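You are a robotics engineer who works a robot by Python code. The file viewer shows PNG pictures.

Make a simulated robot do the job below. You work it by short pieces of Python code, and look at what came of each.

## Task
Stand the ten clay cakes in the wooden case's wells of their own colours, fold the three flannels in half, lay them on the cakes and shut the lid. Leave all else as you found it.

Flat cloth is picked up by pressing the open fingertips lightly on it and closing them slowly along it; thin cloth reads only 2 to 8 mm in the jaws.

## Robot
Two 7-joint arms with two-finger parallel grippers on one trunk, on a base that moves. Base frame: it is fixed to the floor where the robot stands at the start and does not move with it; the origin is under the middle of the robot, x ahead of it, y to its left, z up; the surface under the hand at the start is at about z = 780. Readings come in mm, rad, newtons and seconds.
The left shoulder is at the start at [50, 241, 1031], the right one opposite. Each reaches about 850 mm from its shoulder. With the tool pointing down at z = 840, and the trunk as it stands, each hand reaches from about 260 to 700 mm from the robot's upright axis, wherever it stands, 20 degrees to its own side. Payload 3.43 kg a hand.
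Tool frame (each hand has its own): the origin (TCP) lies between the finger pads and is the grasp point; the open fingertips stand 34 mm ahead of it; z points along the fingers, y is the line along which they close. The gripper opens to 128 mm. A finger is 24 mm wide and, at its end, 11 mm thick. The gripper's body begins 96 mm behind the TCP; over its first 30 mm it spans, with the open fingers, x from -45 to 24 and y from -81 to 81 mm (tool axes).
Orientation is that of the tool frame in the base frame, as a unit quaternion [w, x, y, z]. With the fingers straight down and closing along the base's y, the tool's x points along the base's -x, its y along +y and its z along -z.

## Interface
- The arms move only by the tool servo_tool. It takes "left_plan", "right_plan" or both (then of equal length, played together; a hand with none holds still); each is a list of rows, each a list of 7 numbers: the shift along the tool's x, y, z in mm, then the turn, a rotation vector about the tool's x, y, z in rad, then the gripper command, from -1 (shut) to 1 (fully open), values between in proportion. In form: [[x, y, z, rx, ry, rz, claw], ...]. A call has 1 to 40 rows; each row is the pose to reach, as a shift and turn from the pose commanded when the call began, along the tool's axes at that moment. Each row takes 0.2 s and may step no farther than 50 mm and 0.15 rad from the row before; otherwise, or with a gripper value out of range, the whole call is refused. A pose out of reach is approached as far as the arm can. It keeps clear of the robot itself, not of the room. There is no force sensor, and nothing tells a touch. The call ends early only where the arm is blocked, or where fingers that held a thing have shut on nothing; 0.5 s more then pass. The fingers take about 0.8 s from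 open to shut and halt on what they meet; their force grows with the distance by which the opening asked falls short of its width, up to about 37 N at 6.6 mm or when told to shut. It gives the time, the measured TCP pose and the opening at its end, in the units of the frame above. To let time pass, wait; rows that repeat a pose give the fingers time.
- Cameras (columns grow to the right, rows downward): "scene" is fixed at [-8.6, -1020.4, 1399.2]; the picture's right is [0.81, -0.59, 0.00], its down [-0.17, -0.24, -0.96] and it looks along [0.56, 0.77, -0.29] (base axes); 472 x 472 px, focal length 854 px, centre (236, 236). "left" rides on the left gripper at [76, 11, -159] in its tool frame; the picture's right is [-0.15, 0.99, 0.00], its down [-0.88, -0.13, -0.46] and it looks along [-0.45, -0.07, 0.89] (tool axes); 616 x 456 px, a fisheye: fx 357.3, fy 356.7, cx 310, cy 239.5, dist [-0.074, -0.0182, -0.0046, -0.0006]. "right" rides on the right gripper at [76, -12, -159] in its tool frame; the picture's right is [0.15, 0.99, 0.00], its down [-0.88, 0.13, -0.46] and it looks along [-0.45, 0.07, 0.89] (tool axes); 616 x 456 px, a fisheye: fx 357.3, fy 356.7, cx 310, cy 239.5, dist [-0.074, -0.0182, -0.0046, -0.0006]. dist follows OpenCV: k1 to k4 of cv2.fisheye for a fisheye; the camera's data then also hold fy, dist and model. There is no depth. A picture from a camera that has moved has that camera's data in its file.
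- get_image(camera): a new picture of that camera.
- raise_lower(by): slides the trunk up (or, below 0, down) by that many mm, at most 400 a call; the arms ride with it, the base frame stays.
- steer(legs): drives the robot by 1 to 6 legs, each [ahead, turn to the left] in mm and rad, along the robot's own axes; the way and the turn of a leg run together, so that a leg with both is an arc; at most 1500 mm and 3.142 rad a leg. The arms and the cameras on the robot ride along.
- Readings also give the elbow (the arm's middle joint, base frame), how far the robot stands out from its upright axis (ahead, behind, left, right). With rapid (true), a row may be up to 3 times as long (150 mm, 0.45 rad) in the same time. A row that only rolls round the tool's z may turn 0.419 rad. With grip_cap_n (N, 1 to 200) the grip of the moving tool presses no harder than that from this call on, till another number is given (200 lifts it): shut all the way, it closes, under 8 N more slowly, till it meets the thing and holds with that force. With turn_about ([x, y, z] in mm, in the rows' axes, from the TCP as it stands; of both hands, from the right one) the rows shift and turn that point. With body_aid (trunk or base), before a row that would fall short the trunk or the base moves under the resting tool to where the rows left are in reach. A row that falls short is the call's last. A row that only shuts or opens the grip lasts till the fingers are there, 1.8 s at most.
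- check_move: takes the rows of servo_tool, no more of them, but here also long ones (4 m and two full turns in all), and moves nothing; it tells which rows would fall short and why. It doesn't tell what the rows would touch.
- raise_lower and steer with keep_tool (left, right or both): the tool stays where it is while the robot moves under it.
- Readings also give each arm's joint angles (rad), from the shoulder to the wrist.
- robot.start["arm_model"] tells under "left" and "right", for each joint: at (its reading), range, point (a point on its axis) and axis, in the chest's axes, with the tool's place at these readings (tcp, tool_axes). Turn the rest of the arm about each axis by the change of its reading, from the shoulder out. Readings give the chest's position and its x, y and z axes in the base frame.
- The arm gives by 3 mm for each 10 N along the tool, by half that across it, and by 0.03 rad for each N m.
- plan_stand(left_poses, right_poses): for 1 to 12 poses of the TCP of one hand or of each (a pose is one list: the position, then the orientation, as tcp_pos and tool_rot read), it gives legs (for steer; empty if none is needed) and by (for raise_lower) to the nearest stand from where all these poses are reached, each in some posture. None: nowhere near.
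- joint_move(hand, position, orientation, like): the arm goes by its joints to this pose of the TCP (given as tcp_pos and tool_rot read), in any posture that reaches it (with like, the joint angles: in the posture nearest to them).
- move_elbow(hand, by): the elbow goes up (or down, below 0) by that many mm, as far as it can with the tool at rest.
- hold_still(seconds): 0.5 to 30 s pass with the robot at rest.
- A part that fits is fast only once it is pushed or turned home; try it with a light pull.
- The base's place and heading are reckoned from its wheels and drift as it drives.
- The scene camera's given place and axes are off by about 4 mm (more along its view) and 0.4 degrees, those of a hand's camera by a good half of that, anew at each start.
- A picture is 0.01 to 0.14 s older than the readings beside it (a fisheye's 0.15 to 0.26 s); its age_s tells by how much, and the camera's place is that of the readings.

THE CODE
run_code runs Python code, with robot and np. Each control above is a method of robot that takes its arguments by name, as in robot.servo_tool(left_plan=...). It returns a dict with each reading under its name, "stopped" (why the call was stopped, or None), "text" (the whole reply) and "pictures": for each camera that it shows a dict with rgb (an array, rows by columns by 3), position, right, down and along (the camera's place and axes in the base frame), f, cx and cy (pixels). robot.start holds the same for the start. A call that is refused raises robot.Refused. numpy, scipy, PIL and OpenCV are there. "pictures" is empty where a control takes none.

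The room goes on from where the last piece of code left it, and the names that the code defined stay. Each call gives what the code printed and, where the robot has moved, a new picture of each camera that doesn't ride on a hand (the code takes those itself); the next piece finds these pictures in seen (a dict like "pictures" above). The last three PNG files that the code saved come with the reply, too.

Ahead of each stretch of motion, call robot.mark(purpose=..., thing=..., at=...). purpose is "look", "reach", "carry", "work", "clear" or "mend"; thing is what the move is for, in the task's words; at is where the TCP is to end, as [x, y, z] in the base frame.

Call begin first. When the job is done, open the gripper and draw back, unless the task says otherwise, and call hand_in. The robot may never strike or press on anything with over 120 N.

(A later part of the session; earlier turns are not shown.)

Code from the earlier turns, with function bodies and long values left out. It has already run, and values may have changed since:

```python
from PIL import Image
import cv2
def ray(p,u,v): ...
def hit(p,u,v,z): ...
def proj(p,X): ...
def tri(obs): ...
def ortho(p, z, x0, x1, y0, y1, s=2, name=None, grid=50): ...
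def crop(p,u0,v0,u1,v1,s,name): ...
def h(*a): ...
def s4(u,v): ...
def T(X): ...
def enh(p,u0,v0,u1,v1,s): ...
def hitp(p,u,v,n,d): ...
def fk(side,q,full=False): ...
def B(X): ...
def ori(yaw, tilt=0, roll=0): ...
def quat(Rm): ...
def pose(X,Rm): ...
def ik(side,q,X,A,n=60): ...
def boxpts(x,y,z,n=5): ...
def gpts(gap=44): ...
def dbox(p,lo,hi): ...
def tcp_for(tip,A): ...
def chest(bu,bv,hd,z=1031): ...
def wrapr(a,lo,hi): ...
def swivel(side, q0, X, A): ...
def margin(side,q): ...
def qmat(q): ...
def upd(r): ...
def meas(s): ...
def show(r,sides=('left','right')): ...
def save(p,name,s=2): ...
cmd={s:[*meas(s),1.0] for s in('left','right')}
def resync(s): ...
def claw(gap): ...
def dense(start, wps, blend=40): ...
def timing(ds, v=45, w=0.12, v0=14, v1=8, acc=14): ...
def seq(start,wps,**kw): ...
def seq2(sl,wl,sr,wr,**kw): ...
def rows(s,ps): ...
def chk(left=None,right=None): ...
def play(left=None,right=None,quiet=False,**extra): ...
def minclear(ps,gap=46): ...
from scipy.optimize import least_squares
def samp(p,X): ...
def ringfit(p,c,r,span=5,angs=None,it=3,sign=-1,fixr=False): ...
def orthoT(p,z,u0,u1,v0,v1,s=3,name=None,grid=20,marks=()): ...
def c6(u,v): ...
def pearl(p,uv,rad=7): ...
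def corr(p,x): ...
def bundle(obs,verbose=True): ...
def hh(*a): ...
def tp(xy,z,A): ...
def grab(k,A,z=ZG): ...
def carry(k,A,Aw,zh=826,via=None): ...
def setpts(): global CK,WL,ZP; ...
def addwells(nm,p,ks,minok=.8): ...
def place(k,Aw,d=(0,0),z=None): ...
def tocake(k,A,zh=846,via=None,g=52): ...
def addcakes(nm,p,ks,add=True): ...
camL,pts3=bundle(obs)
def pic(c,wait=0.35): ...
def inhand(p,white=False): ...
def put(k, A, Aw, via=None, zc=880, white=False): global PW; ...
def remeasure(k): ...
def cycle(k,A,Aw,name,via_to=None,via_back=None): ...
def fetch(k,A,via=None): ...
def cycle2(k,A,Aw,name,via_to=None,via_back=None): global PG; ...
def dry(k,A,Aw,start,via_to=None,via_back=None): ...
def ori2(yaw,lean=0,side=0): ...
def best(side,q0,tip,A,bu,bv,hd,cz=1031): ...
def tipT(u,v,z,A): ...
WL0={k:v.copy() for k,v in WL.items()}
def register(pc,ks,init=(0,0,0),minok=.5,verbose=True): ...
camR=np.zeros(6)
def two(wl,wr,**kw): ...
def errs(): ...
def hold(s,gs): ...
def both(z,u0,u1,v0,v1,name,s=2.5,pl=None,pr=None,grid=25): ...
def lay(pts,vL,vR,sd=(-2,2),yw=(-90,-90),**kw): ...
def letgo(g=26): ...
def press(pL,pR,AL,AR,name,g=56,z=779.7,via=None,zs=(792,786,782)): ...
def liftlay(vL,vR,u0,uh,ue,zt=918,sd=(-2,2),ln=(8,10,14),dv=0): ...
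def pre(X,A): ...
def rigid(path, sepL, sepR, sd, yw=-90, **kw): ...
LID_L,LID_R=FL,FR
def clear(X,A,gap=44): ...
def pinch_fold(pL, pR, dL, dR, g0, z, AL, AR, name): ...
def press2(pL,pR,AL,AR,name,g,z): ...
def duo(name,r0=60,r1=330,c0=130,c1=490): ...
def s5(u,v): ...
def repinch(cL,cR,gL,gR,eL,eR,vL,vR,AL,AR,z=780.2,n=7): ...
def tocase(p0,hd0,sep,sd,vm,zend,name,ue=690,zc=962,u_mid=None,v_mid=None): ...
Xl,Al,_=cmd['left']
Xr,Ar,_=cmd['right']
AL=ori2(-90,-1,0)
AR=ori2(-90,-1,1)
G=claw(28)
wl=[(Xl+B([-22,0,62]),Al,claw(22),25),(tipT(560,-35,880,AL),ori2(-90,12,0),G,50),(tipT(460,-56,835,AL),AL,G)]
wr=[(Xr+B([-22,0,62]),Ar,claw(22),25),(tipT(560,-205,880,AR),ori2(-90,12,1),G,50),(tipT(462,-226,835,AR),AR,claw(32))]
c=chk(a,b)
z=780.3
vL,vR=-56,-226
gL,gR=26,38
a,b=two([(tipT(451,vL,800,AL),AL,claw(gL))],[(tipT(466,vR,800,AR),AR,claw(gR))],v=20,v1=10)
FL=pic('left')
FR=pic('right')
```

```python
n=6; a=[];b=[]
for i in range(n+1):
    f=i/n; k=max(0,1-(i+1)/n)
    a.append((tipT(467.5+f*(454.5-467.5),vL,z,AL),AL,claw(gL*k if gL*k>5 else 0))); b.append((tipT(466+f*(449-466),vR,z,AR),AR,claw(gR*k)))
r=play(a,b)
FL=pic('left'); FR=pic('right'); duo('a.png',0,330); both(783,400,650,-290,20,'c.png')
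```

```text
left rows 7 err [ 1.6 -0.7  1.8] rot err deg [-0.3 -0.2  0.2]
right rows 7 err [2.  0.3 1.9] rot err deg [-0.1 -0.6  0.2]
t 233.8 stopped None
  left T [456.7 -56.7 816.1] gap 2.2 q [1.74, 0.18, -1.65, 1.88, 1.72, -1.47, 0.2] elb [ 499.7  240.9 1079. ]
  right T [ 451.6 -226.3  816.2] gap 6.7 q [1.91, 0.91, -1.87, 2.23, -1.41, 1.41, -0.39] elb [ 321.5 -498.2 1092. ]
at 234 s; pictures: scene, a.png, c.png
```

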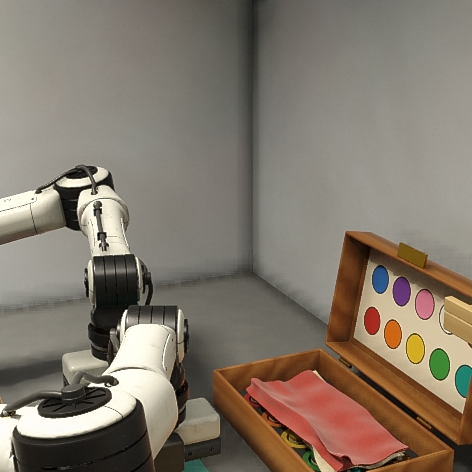

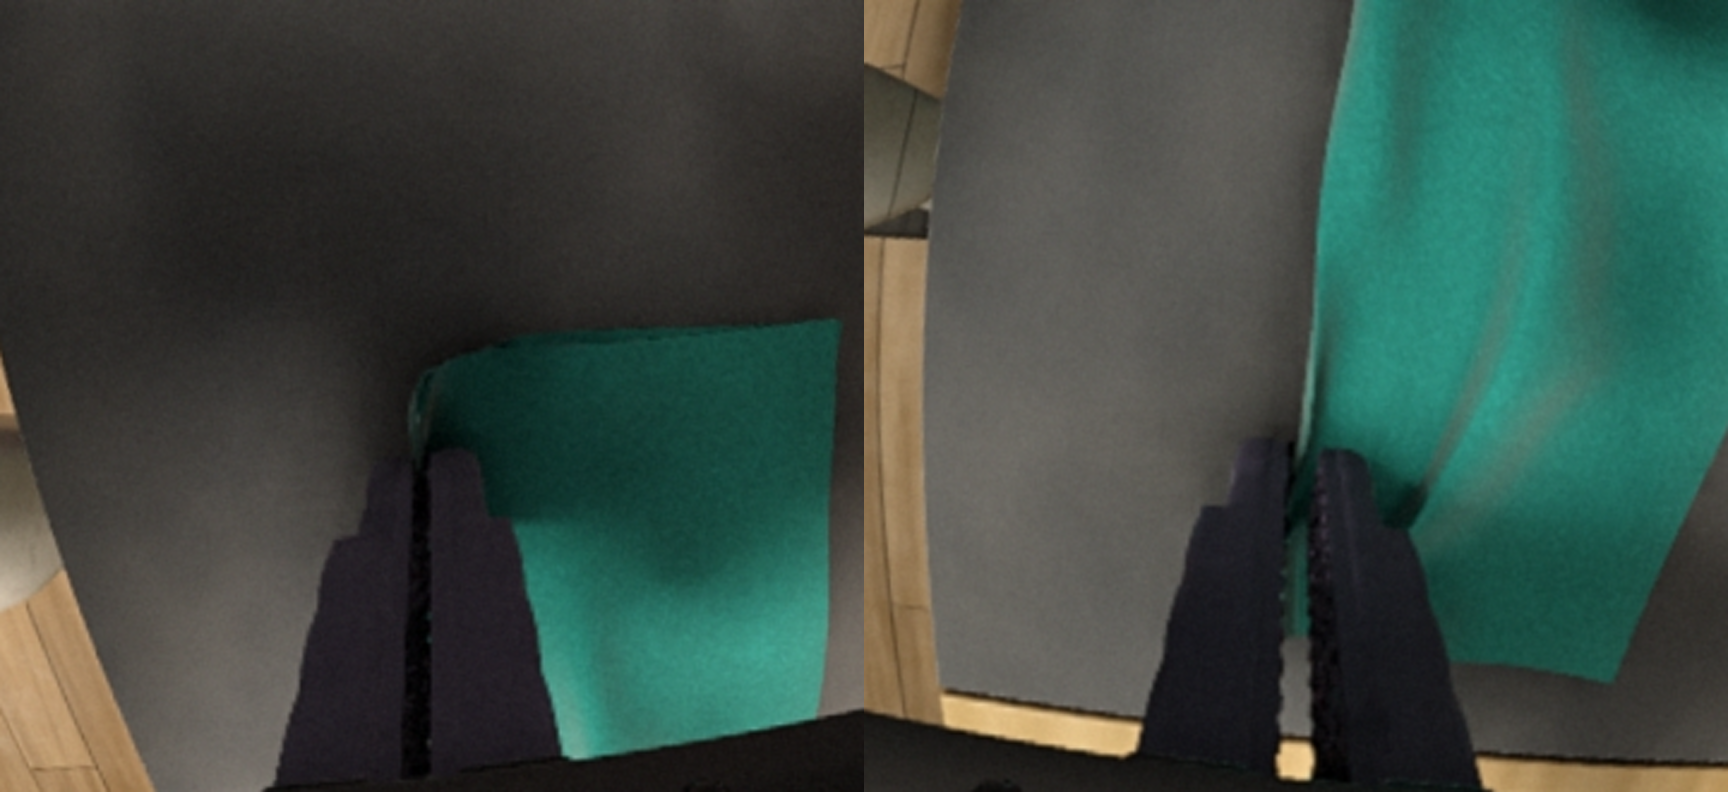

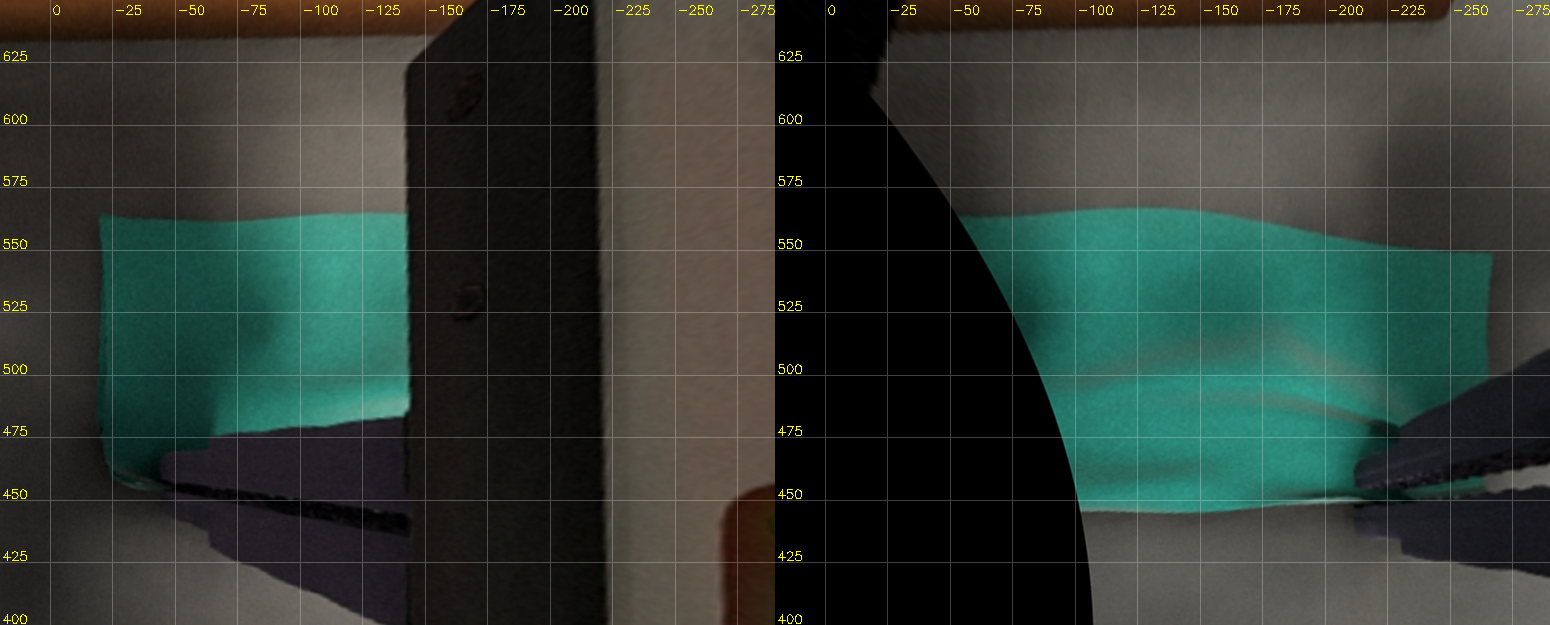

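```python
r=robot.get_image(camera='right'); print({k:v for k,v in r.items() if 'gap' in k or k=='time'}); print(r['text'][:600])
FR=r['pictures']['right']
a_=FR['rgb'][120:300,230:420].astype(float)/255
Image.fromarray((cv2.resize(a_,None,fx=6,fy=6,interpolation=cv2.INTER_CUBIC).clip(0,1)**.65*255).astype(np.uint8)).save('a.png')
```

```text
{}
taken
at 234 s; pictures: a.png
```

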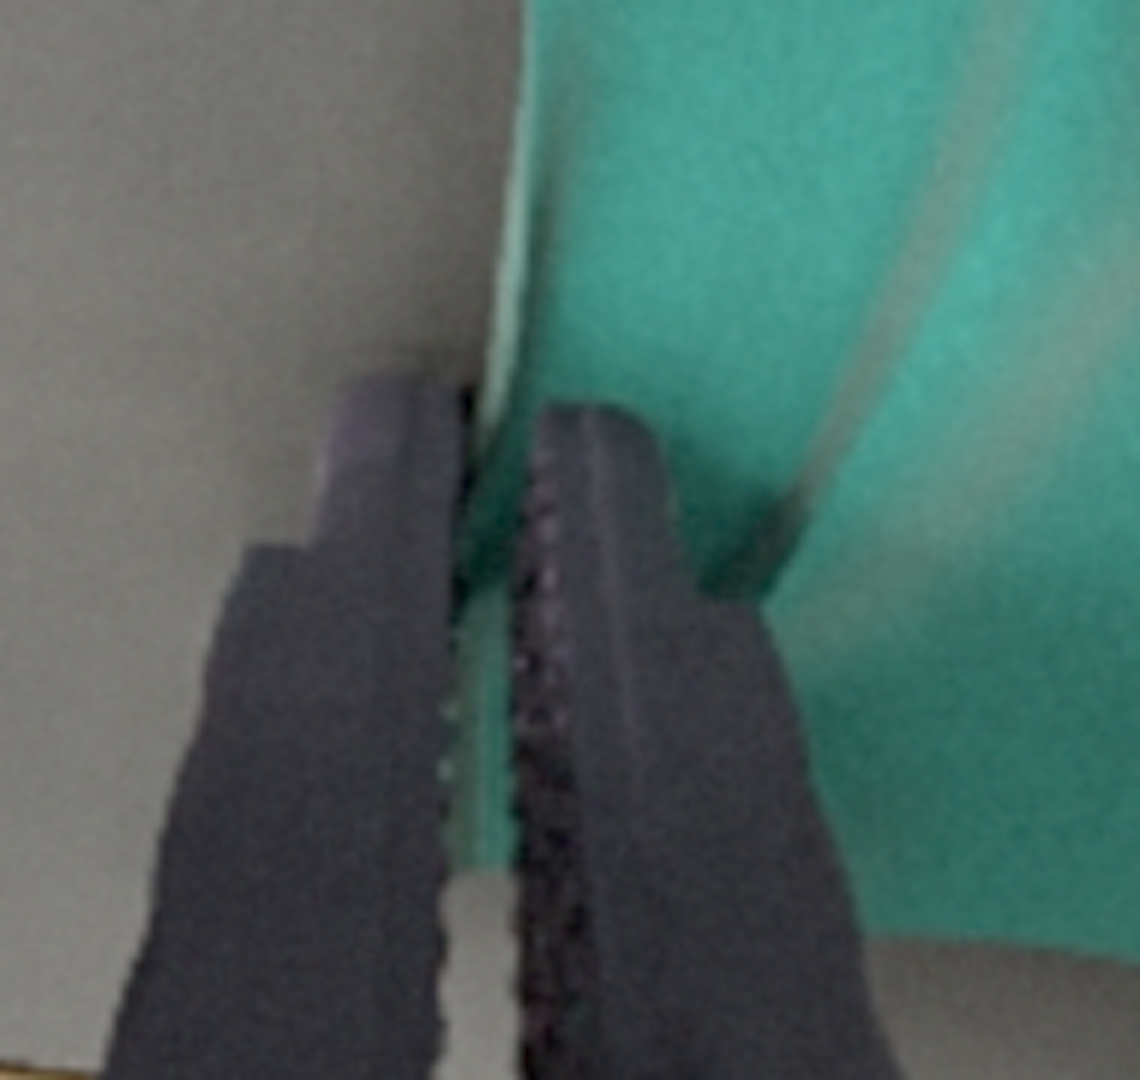

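```python
X=tipT(450.5,vR,782,AR)
r=play(right=[(X,AR,-1.),(X,AR,-1.),(X,AR,-1.)])
FR=pic('right')
a_=FR['rgb'][120:300,230:420].astype(float)/255
Image.fromarray((cv2.resize(a_,None,fx=6,fy=6,interpolation=cv2.INTER_CUBIC).clip(0,1)**.65*255).astype(np.uint8)).save('a.png'); both(783,400,650,-290,20,'c.png')
```

```text
right rows 3 err [0.6 0.3 0.6] rot err deg [-0.  -0.4  0. ]
t 234.4 stopped None
  right T [ 451.7 -226.3  816.6] gap 6.7 q [1.91, 0.91, -1.87, 2.22, -1.41, 1.41, -0.39] elb [ 322.4 -498.  1093. ]
at 234 s; pictures: scene, a.png, c.png
```

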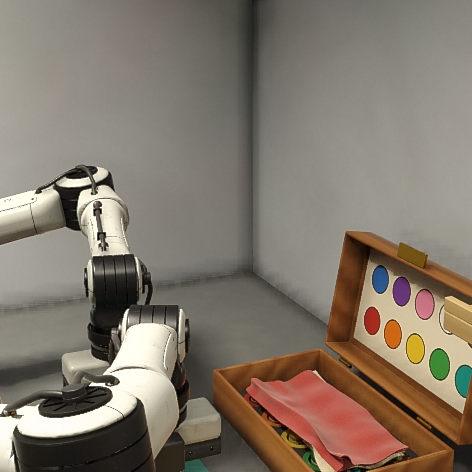

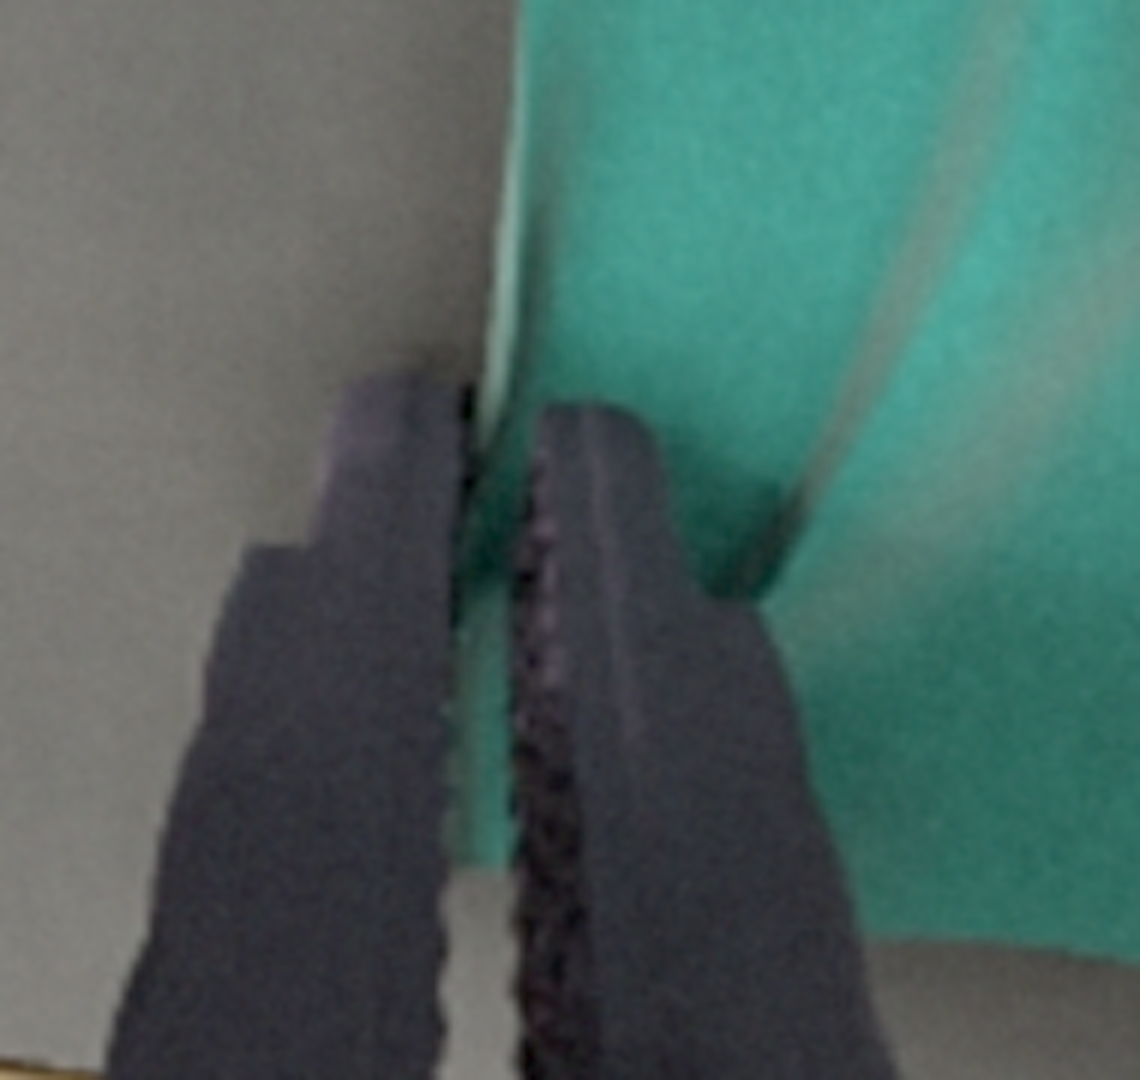

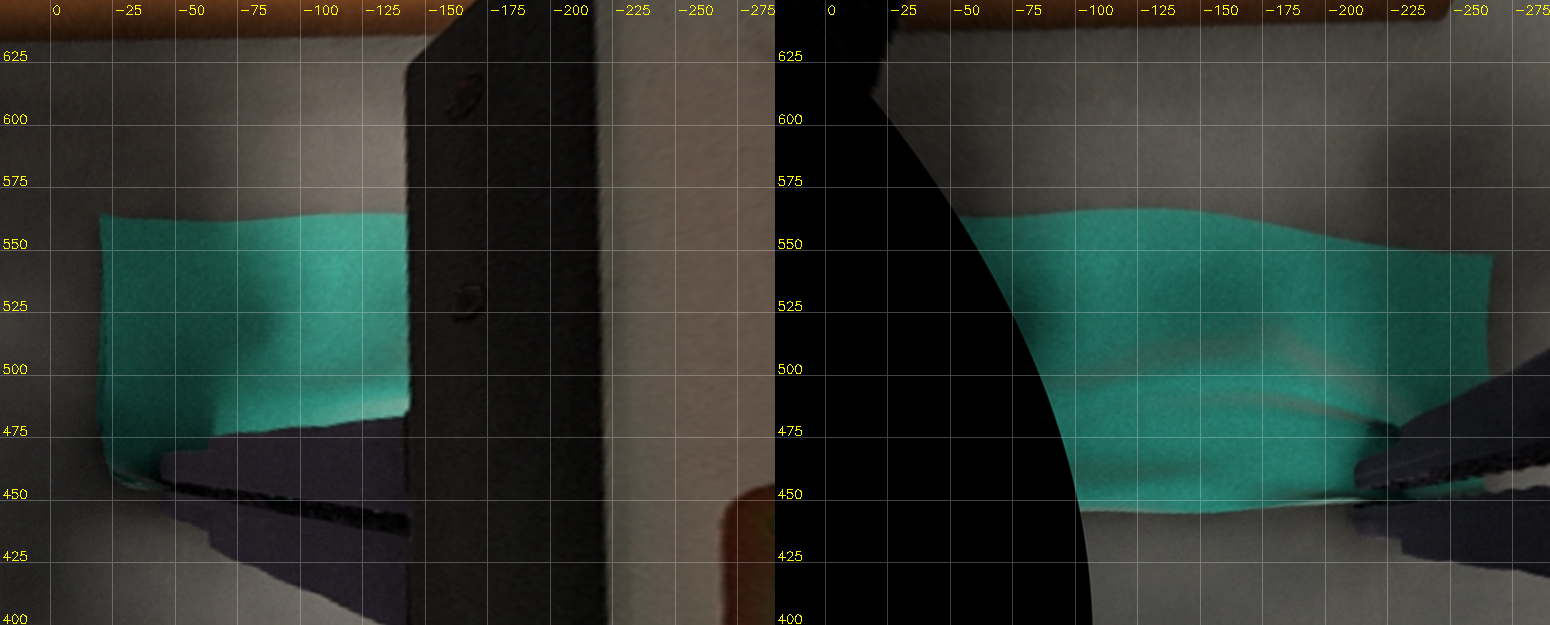

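```python
sep=84.9; sd=(0,1)
path=[(462,-141,945,-1,3,50),(620,-112,975,0,16,70),(794,-88,962,1,30)]
a,b=rigid(path,(0,sep,0),(0,-sep,0),sd,v=32,v0=8,v1=4,acc=6)
c=chk(a,b); print(len(a),minclear(a,4),minclear(b,4))
if 'every row' in c['text']:
    robot.mark(purpose='carry',thing='teal flannel',at=a[-1][0].tolist())
    r=play(a,b)
    FL=pic('left',.6); FR=pic('right'); save(FL,'a.png'); save(FR,'b.png'); Sx=pic('scene'); crop(Sx,270,250,472,472,5,'c.png')
```

```text
every row is in reach
21 {'left': 500, 'back': 134, 'lid': 47, 'case': 123} {'left': 673, 'back': 131, 'lid': 44, 'case': 122}
left rows 21 err [-0.2 -1.1  0.2] rot err deg [ 0.2  0.1 -0.1]
right rows 21 err [ 0.2 -0.7 -0.7] rot err deg [ 0.1  0.3 -0.1]
t 239.1 stopped None
  left T [775.4  -4.5 991.6] gap 2.2 q [1.93, 0.15, -1.62, 1.05, 1.43, -1.47, -0.56] elb [ 485.4  231.5 1137. ]
  right T [ 778.7 -174.5  990.7] gap 2.4 q [1.97, 0.31, -1.74, 1.09, -1.52, 1.3, -0.9] elb [ 418.6 -349.7 1145. ]
at 240 s; pictures: scene, a.png, b.png, c.png
```

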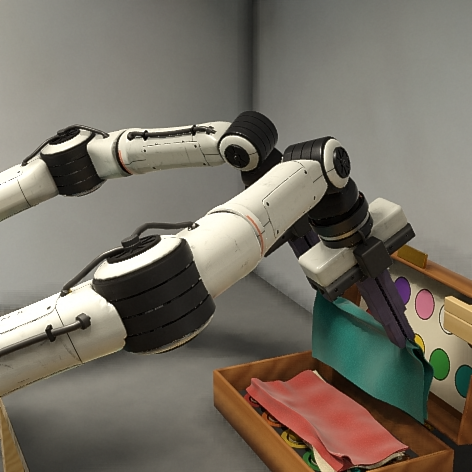

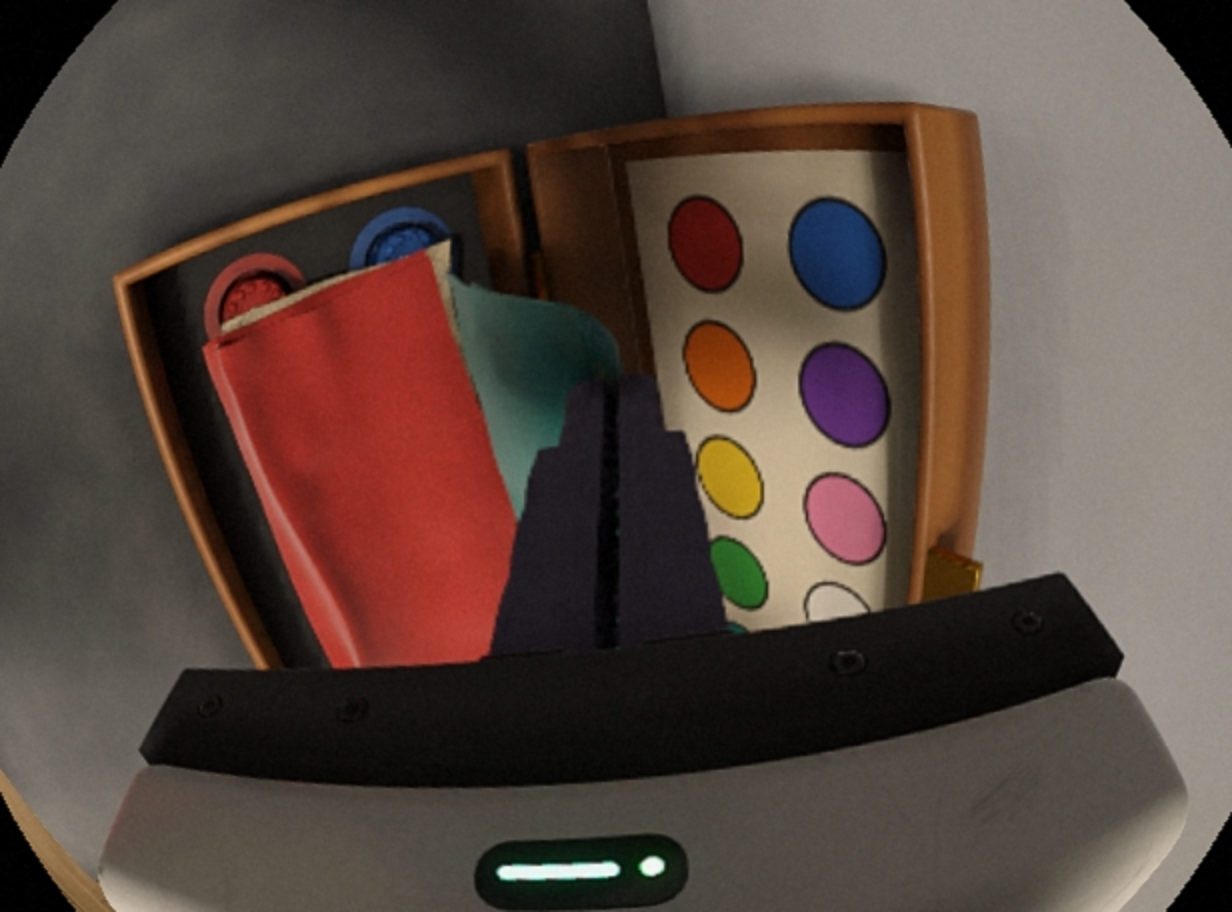

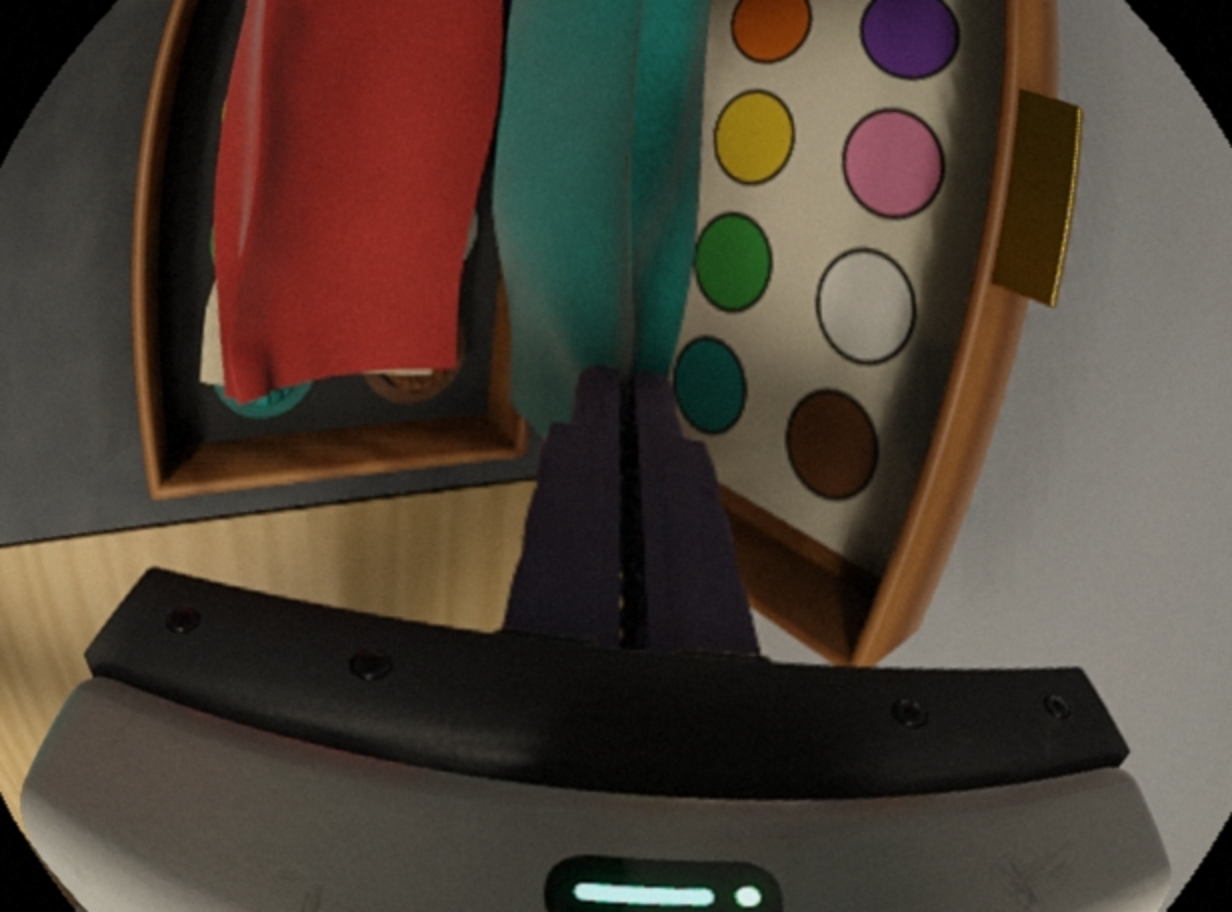

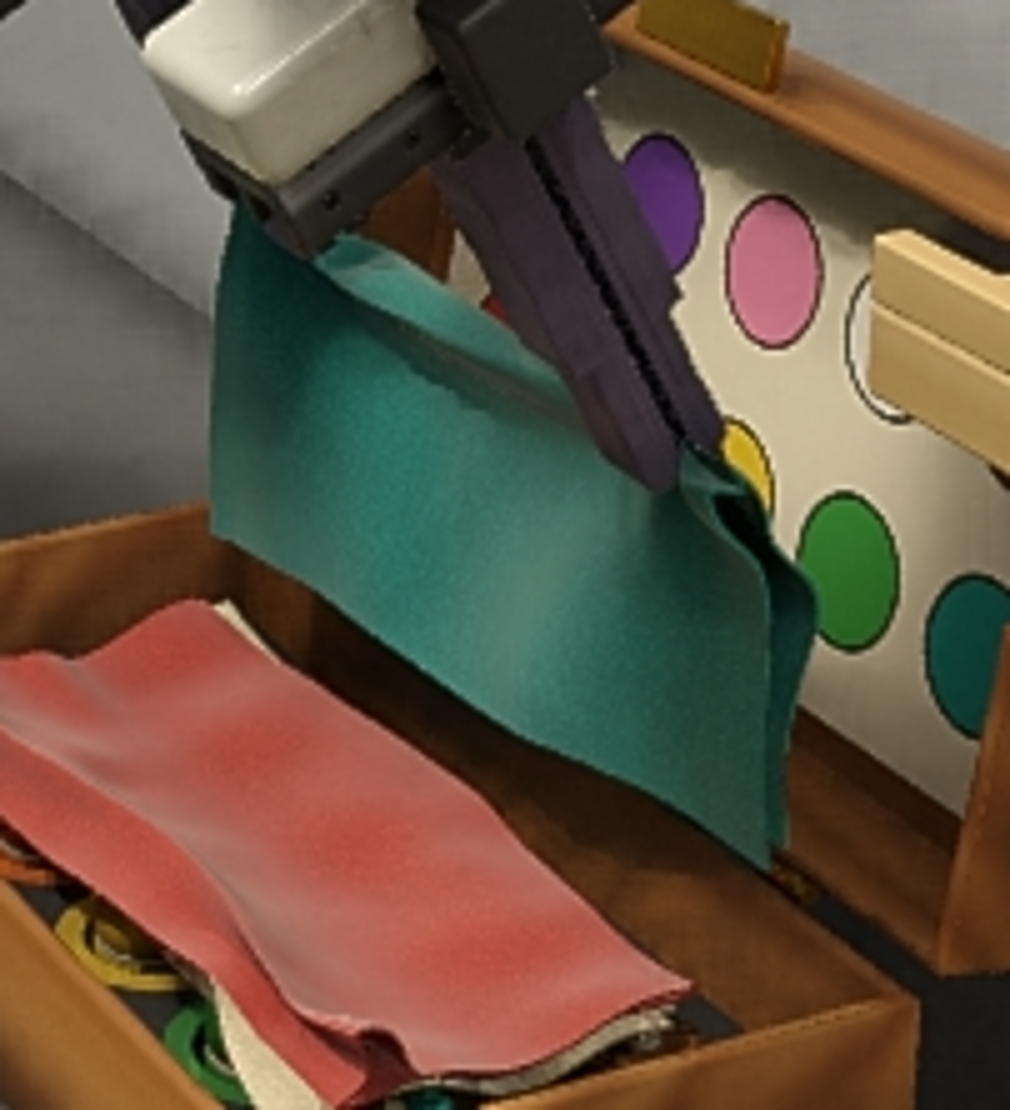

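```python
a,b=rigid([(788,-87,932,1,30,12),(699,-85,844,1,32,15),(688,-85,839,1,32)],(0,sep,0),(0,-sep,0),sd,v=17,v0=8,v1=5,acc=6)
c=chk(a,b); print(minclear(a,4),minclear(b,4))
robot.mark(purpose='carry',thing='teal flannel',at=a[-1][0].tolist())
r=play(a,b)
FL=pic('left'); FR=pic('right'); save(FL,'a.png'); save(FR,'b.png'); both(823,620,840,-270,100,'c.png',s=2.2)
```

```text
every row is in reach
{'left': 497, 'back': 136, 'lid': 47, 'case': 21} {'left': 670, 'back': 133, 'lid': 44, 'case': 24}
left rows 13 err [ 0.4 -0.8  0.6] rot err deg [ 0.2  0.4 -0.1]
right rows 13 err [ 0.6 -0.3 -0.2] rot err deg [-0.   0.3 -0.1]
t 242.5 stopped None
  left T [668.9  -1.2 868.4] gap 2.2 q [1.84, 0.34, -1.76, 1.73, 1.25, -1.4, -0.02] elb [ 488.9  289.7 1105. ]
  right T [ 672.1 -171.1  867.6] gap 2.4 q [1.92, 0.59, -1.89, 1.82, -1.83, 1.14, -0.36] elb [ 387.4 -426.2 1116. ]
at 243 s; pictures: scene, a.png, b.png, c.png
```

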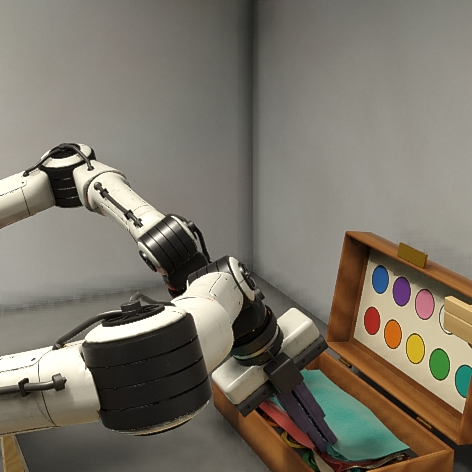

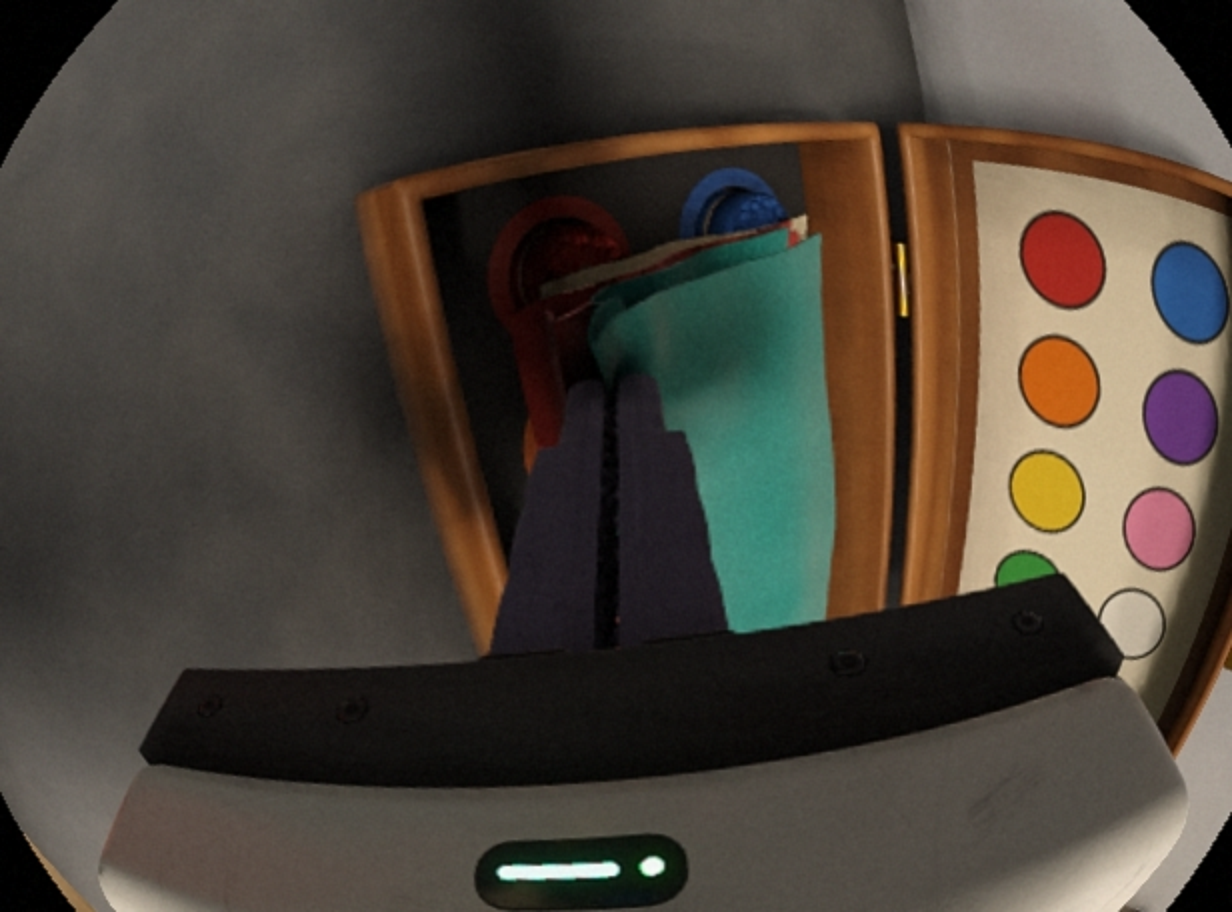

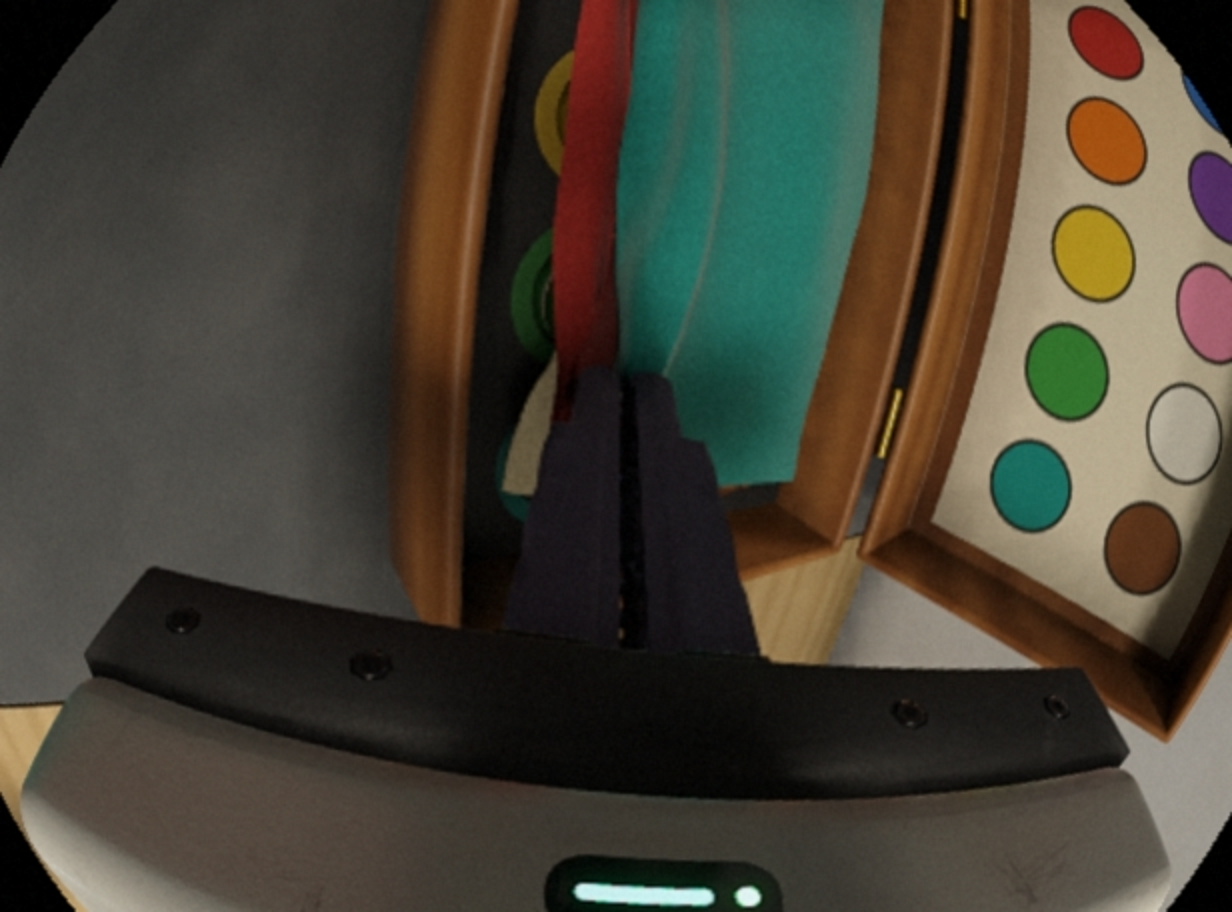

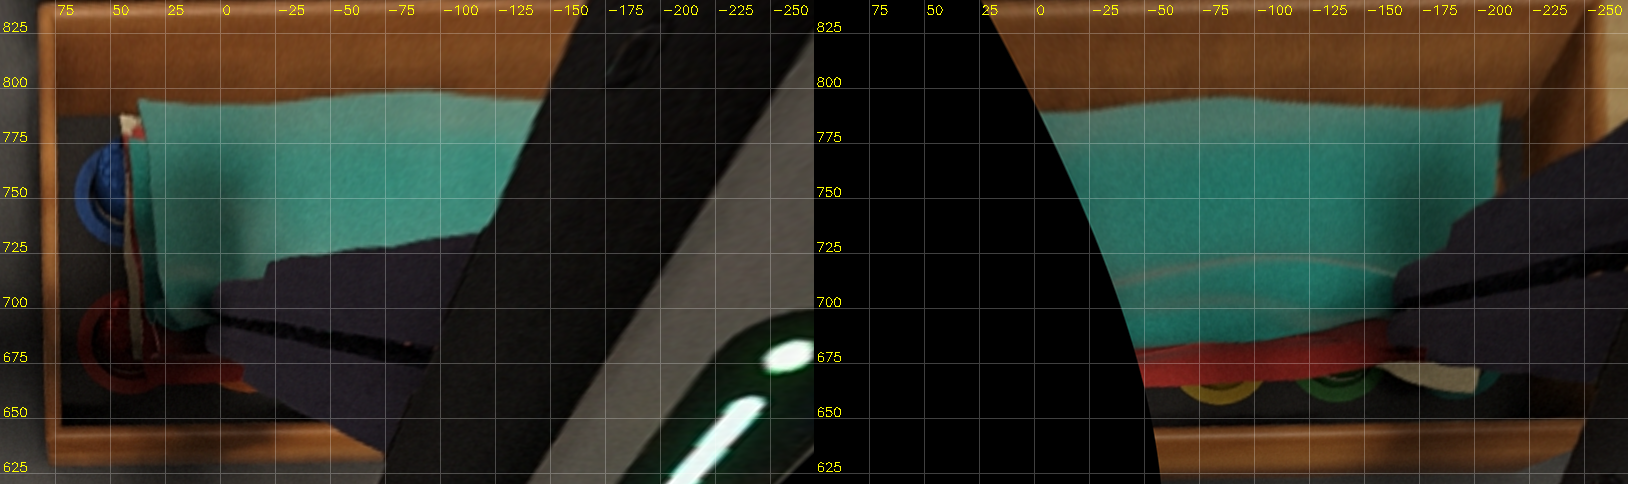

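```python
def blob(p,uv,rad):
    im=p['rgb'].astype(float); u,v=uv
    for i in range(3):
        yy,xx=np.mgrid[0:456,0:616]; d=np.hypot(xx-u,yy-v); c=np.median(im[d<rad*.3],0)
        m=((np.abs(im-c).sum(-1)<75)&(d<rad*1.5)).astype(np.uint8); m=cv2.morphologyEx(m,cv2.MORPH_CLOSE,np.ones((3,3),np.uint8))
        n,lab=cv2.connectedComponents(m); m=lab==lab[int(v),int(u)]; u,v=xx[m].mean(),yy[m].mean()
    return u,v
# shared features of the two hand cameras, same stand
feat={'blue':[(LID_L,(913,289)),(LID_R,(940,60)),(FL,(1190,292))],'red':[(LID_L,(795,293)),(LID_R,(829,69)),(FL,(1063,259)),(FR,(1105,42))],
 'orange':[(LID_L,(808,411)),(LID_R,(823,164)),(FL,(1059,381)),(FR,(1106,141))],'yellow':[(LID_L,(816,522)),(LID_R,(812,272)),(FL,(1047,491)),(FR,(1093,252))],
 'purple':[(LID_L,(924,424)),(LID_R,(941,162)),(FL,(1180,416))],'pink':[(LID_L,(926,548)),(LID_R,(934,283)),(FL,(1159,528))],
 'green':[(LID_R,(796,388)),(FR,(1067,371))],'teal':[(LID_R,(777,503)),(FR,(1030,486))],'brown':[(LID_R,(892,543)),(FR,(1142,548))]}
O={k:[(p,p is LID_R or p is FR,*blob(p,(uv[0]/2,uv[1]/2),22)) for p,uv in v] for k,v in feat.items()}
for k in['red','orange','yellow']:
    for p,isR,cam in((LID_L,False,camL),(LID_R,True,camR)):
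        pc=corr(p,cam); c,r_,ok,_=ringfit(pc,WL0[k]+B([0,-2,0]),27.3,span=5)
        if ok>.75: O.setdefault('w'+k,[]).append((p,isR,*proj(pc,c)[0]))
O={k:v for k,v in O.items() if len(v)>1}
Xl,Al=meas('left'); Xr,Ar=meas('right')
tipL=Al.T@(hitp(corr(FL,camL),611/2-.25,378/2-.25,Al[:,0],Al[:,0]@Xl+12)-Xl); print('left tip seen at',tipL)
def f(x):
    res=[x[:3]/2,x[3:]/.25]
    for k,o in O.items():
        ob=[(corr(p,x if isR else camL),u,v) for p,isR,u,v in o]; X,_=tri(ob)
        for p,u,v in ob: res.append((proj(p,X)[0]-[u,v])/.6)
    res.append((proj(corr(FR,x),Xr+Ar@np.array([12,0,tipL[2]]))[0]-[627/2-.25,371/2-.25])/.7)
    return np.concatenate(res)
s=least_squares(f,np.zeros(6),loss='soft_l1'); camR=s.x; print('camR',np.round(camR,2).tolist(),np.sqrt(np.mean(s.fun**2)))
D={}
for k,o in O.items():
    X,res=tri([(corr(p,camR if isR else camL),u,v) for p,isR,u,v in o]); D[k]=X; print(k,T(X),res)
cl1,cr1,cl2,cr2=corr(LID_L,camL),corr(LID_R,camR),corr(FL,camL),corr(FR,camR)
for n,o in {'hinge L':hh((cl1,644,333),(cl2,902,280)),'tab L top':hh((cl1,1056,551),(cr1,1085,199)),'tab L base':hh((cl1,1007,541),(cr1,1034,194)),'case BL':hh((cl1,617,204),(cl2,879,124)),'lid BL':hh((cl1,634,200),(cl2,900,124))}.items():
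    X,res=tri(o); print(n,T(X),res)
Image.fromarray(np.hstack([cv2.resize(LID_L['rgb'][90:200,290:350],None,fx=8,fy=8,interpolation=cv2.INTER_CUBIC),cv2.resize(FL['rgb'][55:165,420:480],None,fx=8,fy=8,interpolation=cv2.INTER_CUBIC),cv2.resize(FR['rgb'][180:290,405:465],None,fx=8,fy=8,interpolation=cv2.INTER_CUBIC)])).save('a.png')
TL,TR=FL,FR
```

```text
left tip seen at [12.   0.4 33.7]
camR [0.38, 0.79, 3.66, -0.27, -0.22, 0.44] 2.4557937894369464
blue [892.3  28.8 957.4] [0.6 0.6 1. ]
red [881.   28.8 891.8] [0.7 0.7 1.  0.9]
orange [881.9 -26.9 891.9] [0.7 0.7 1.  0.7]
yellow [882.9 -83.1 891.9] [0.5 0.5 0.7 0.5]
purple [894.6 -26.9 958.2] [0.8 2.7 2.2]
pink [887.9 -75.1 958.3] [3.9 0.4 3.6]
green [ 884.6 -139.2  891.2] [0.4 0.4]
teal [ 870.1 -197.5  896.2] [6.1 6.1]
brown [ 895.4 -193.3  970.3] [0.2 0.2]
worange [699.5 -23.5 796.2] [0.1 0.1]
wyellow [700.3 -84.9 795.8] [0.2 0.2]
hinge L [826.6  16.6 839. ] [0.6 0.6]
tab L top [ 869.2  -51.7 1044.7] [0.7 0.7]
tab L base [ 865.7  -52.2 1024.6] [0.4 0.4]
case BL [822.8  82.5 836.3] [0.8 0.8]
lid BL [829.3  83.  842.4] [0.9 0.9]
at 243 s; pictures: a.png
```

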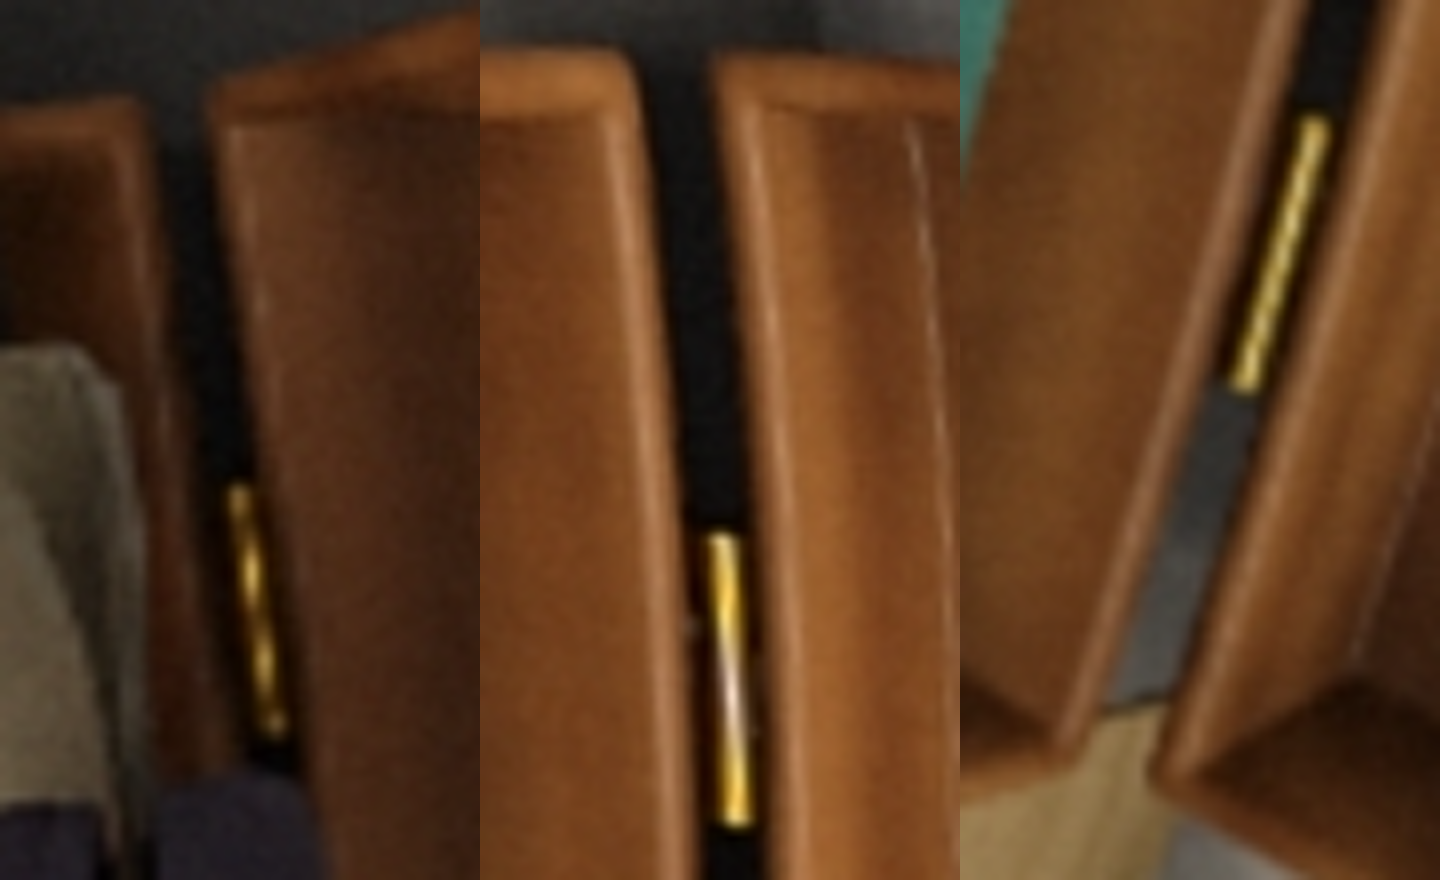

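```python
robot.mark(purpose='clear',thing='teal flannel',at=tipT(670,20,950,AL).tolist())
letgo(22)
Xl,Al,_=cmd['left'];Xr,Ar,_=cmd['right']
A1=ori2(-90,25,0); A2=ori2(-70,34,0)
wl=[(Xl+B([-16,0,45]),Al,claw(22),20),(tipT(655,40,945,A1),A1,claw(90))]; wr=[(Xr+B([-16,0,45]),Ar,claw(22),20),(tipT(690,-160,950,A2),A2,claw(96))]
a,b=two(wl,wr,v=38); c=chk(a,b); print(minclear(a,None),minclear(b,None))
if 'every row' in c['text']:
    r=play(a,b)
    FL=pic('left'); FR=pic('right'); save(FL,'a.png'); save(FR,'b.png'); both(825,620,840,-270,100,'c.png',s=2.2)
```

```text
every row is in reach
{'left': 456, 'back': 232, 'lid': 131, 'case': 15} {'left': 652, 'back': 199, 'lid': 113, 'case': 18}
left rows 7 err [ 0.4 -0.3  0.6] rot err deg [-0.1  0.   0.1]
right rows 7 err [ 0.4 -0.6 -0.1] rot err deg [ 0.  -0.2  0.1]
t 249.6 stopped None
  left T [641.   39.7 976.4] gap 90.0 q [2.01, 0.46, -1.6, 1.72, 1.56, -1.58, -0.23] elb [ 463.2  327.  1150. ]
  right T [ 671.4 -160.6  978.1] gap 95.8 q [2.11, 0.54, -1.79, 1.74, -1.64, 1.28, -0.79] elb [ 374.  -411.8 1166. ]
at 250 s; pictures: scene, a.png, b.png, c.png
```

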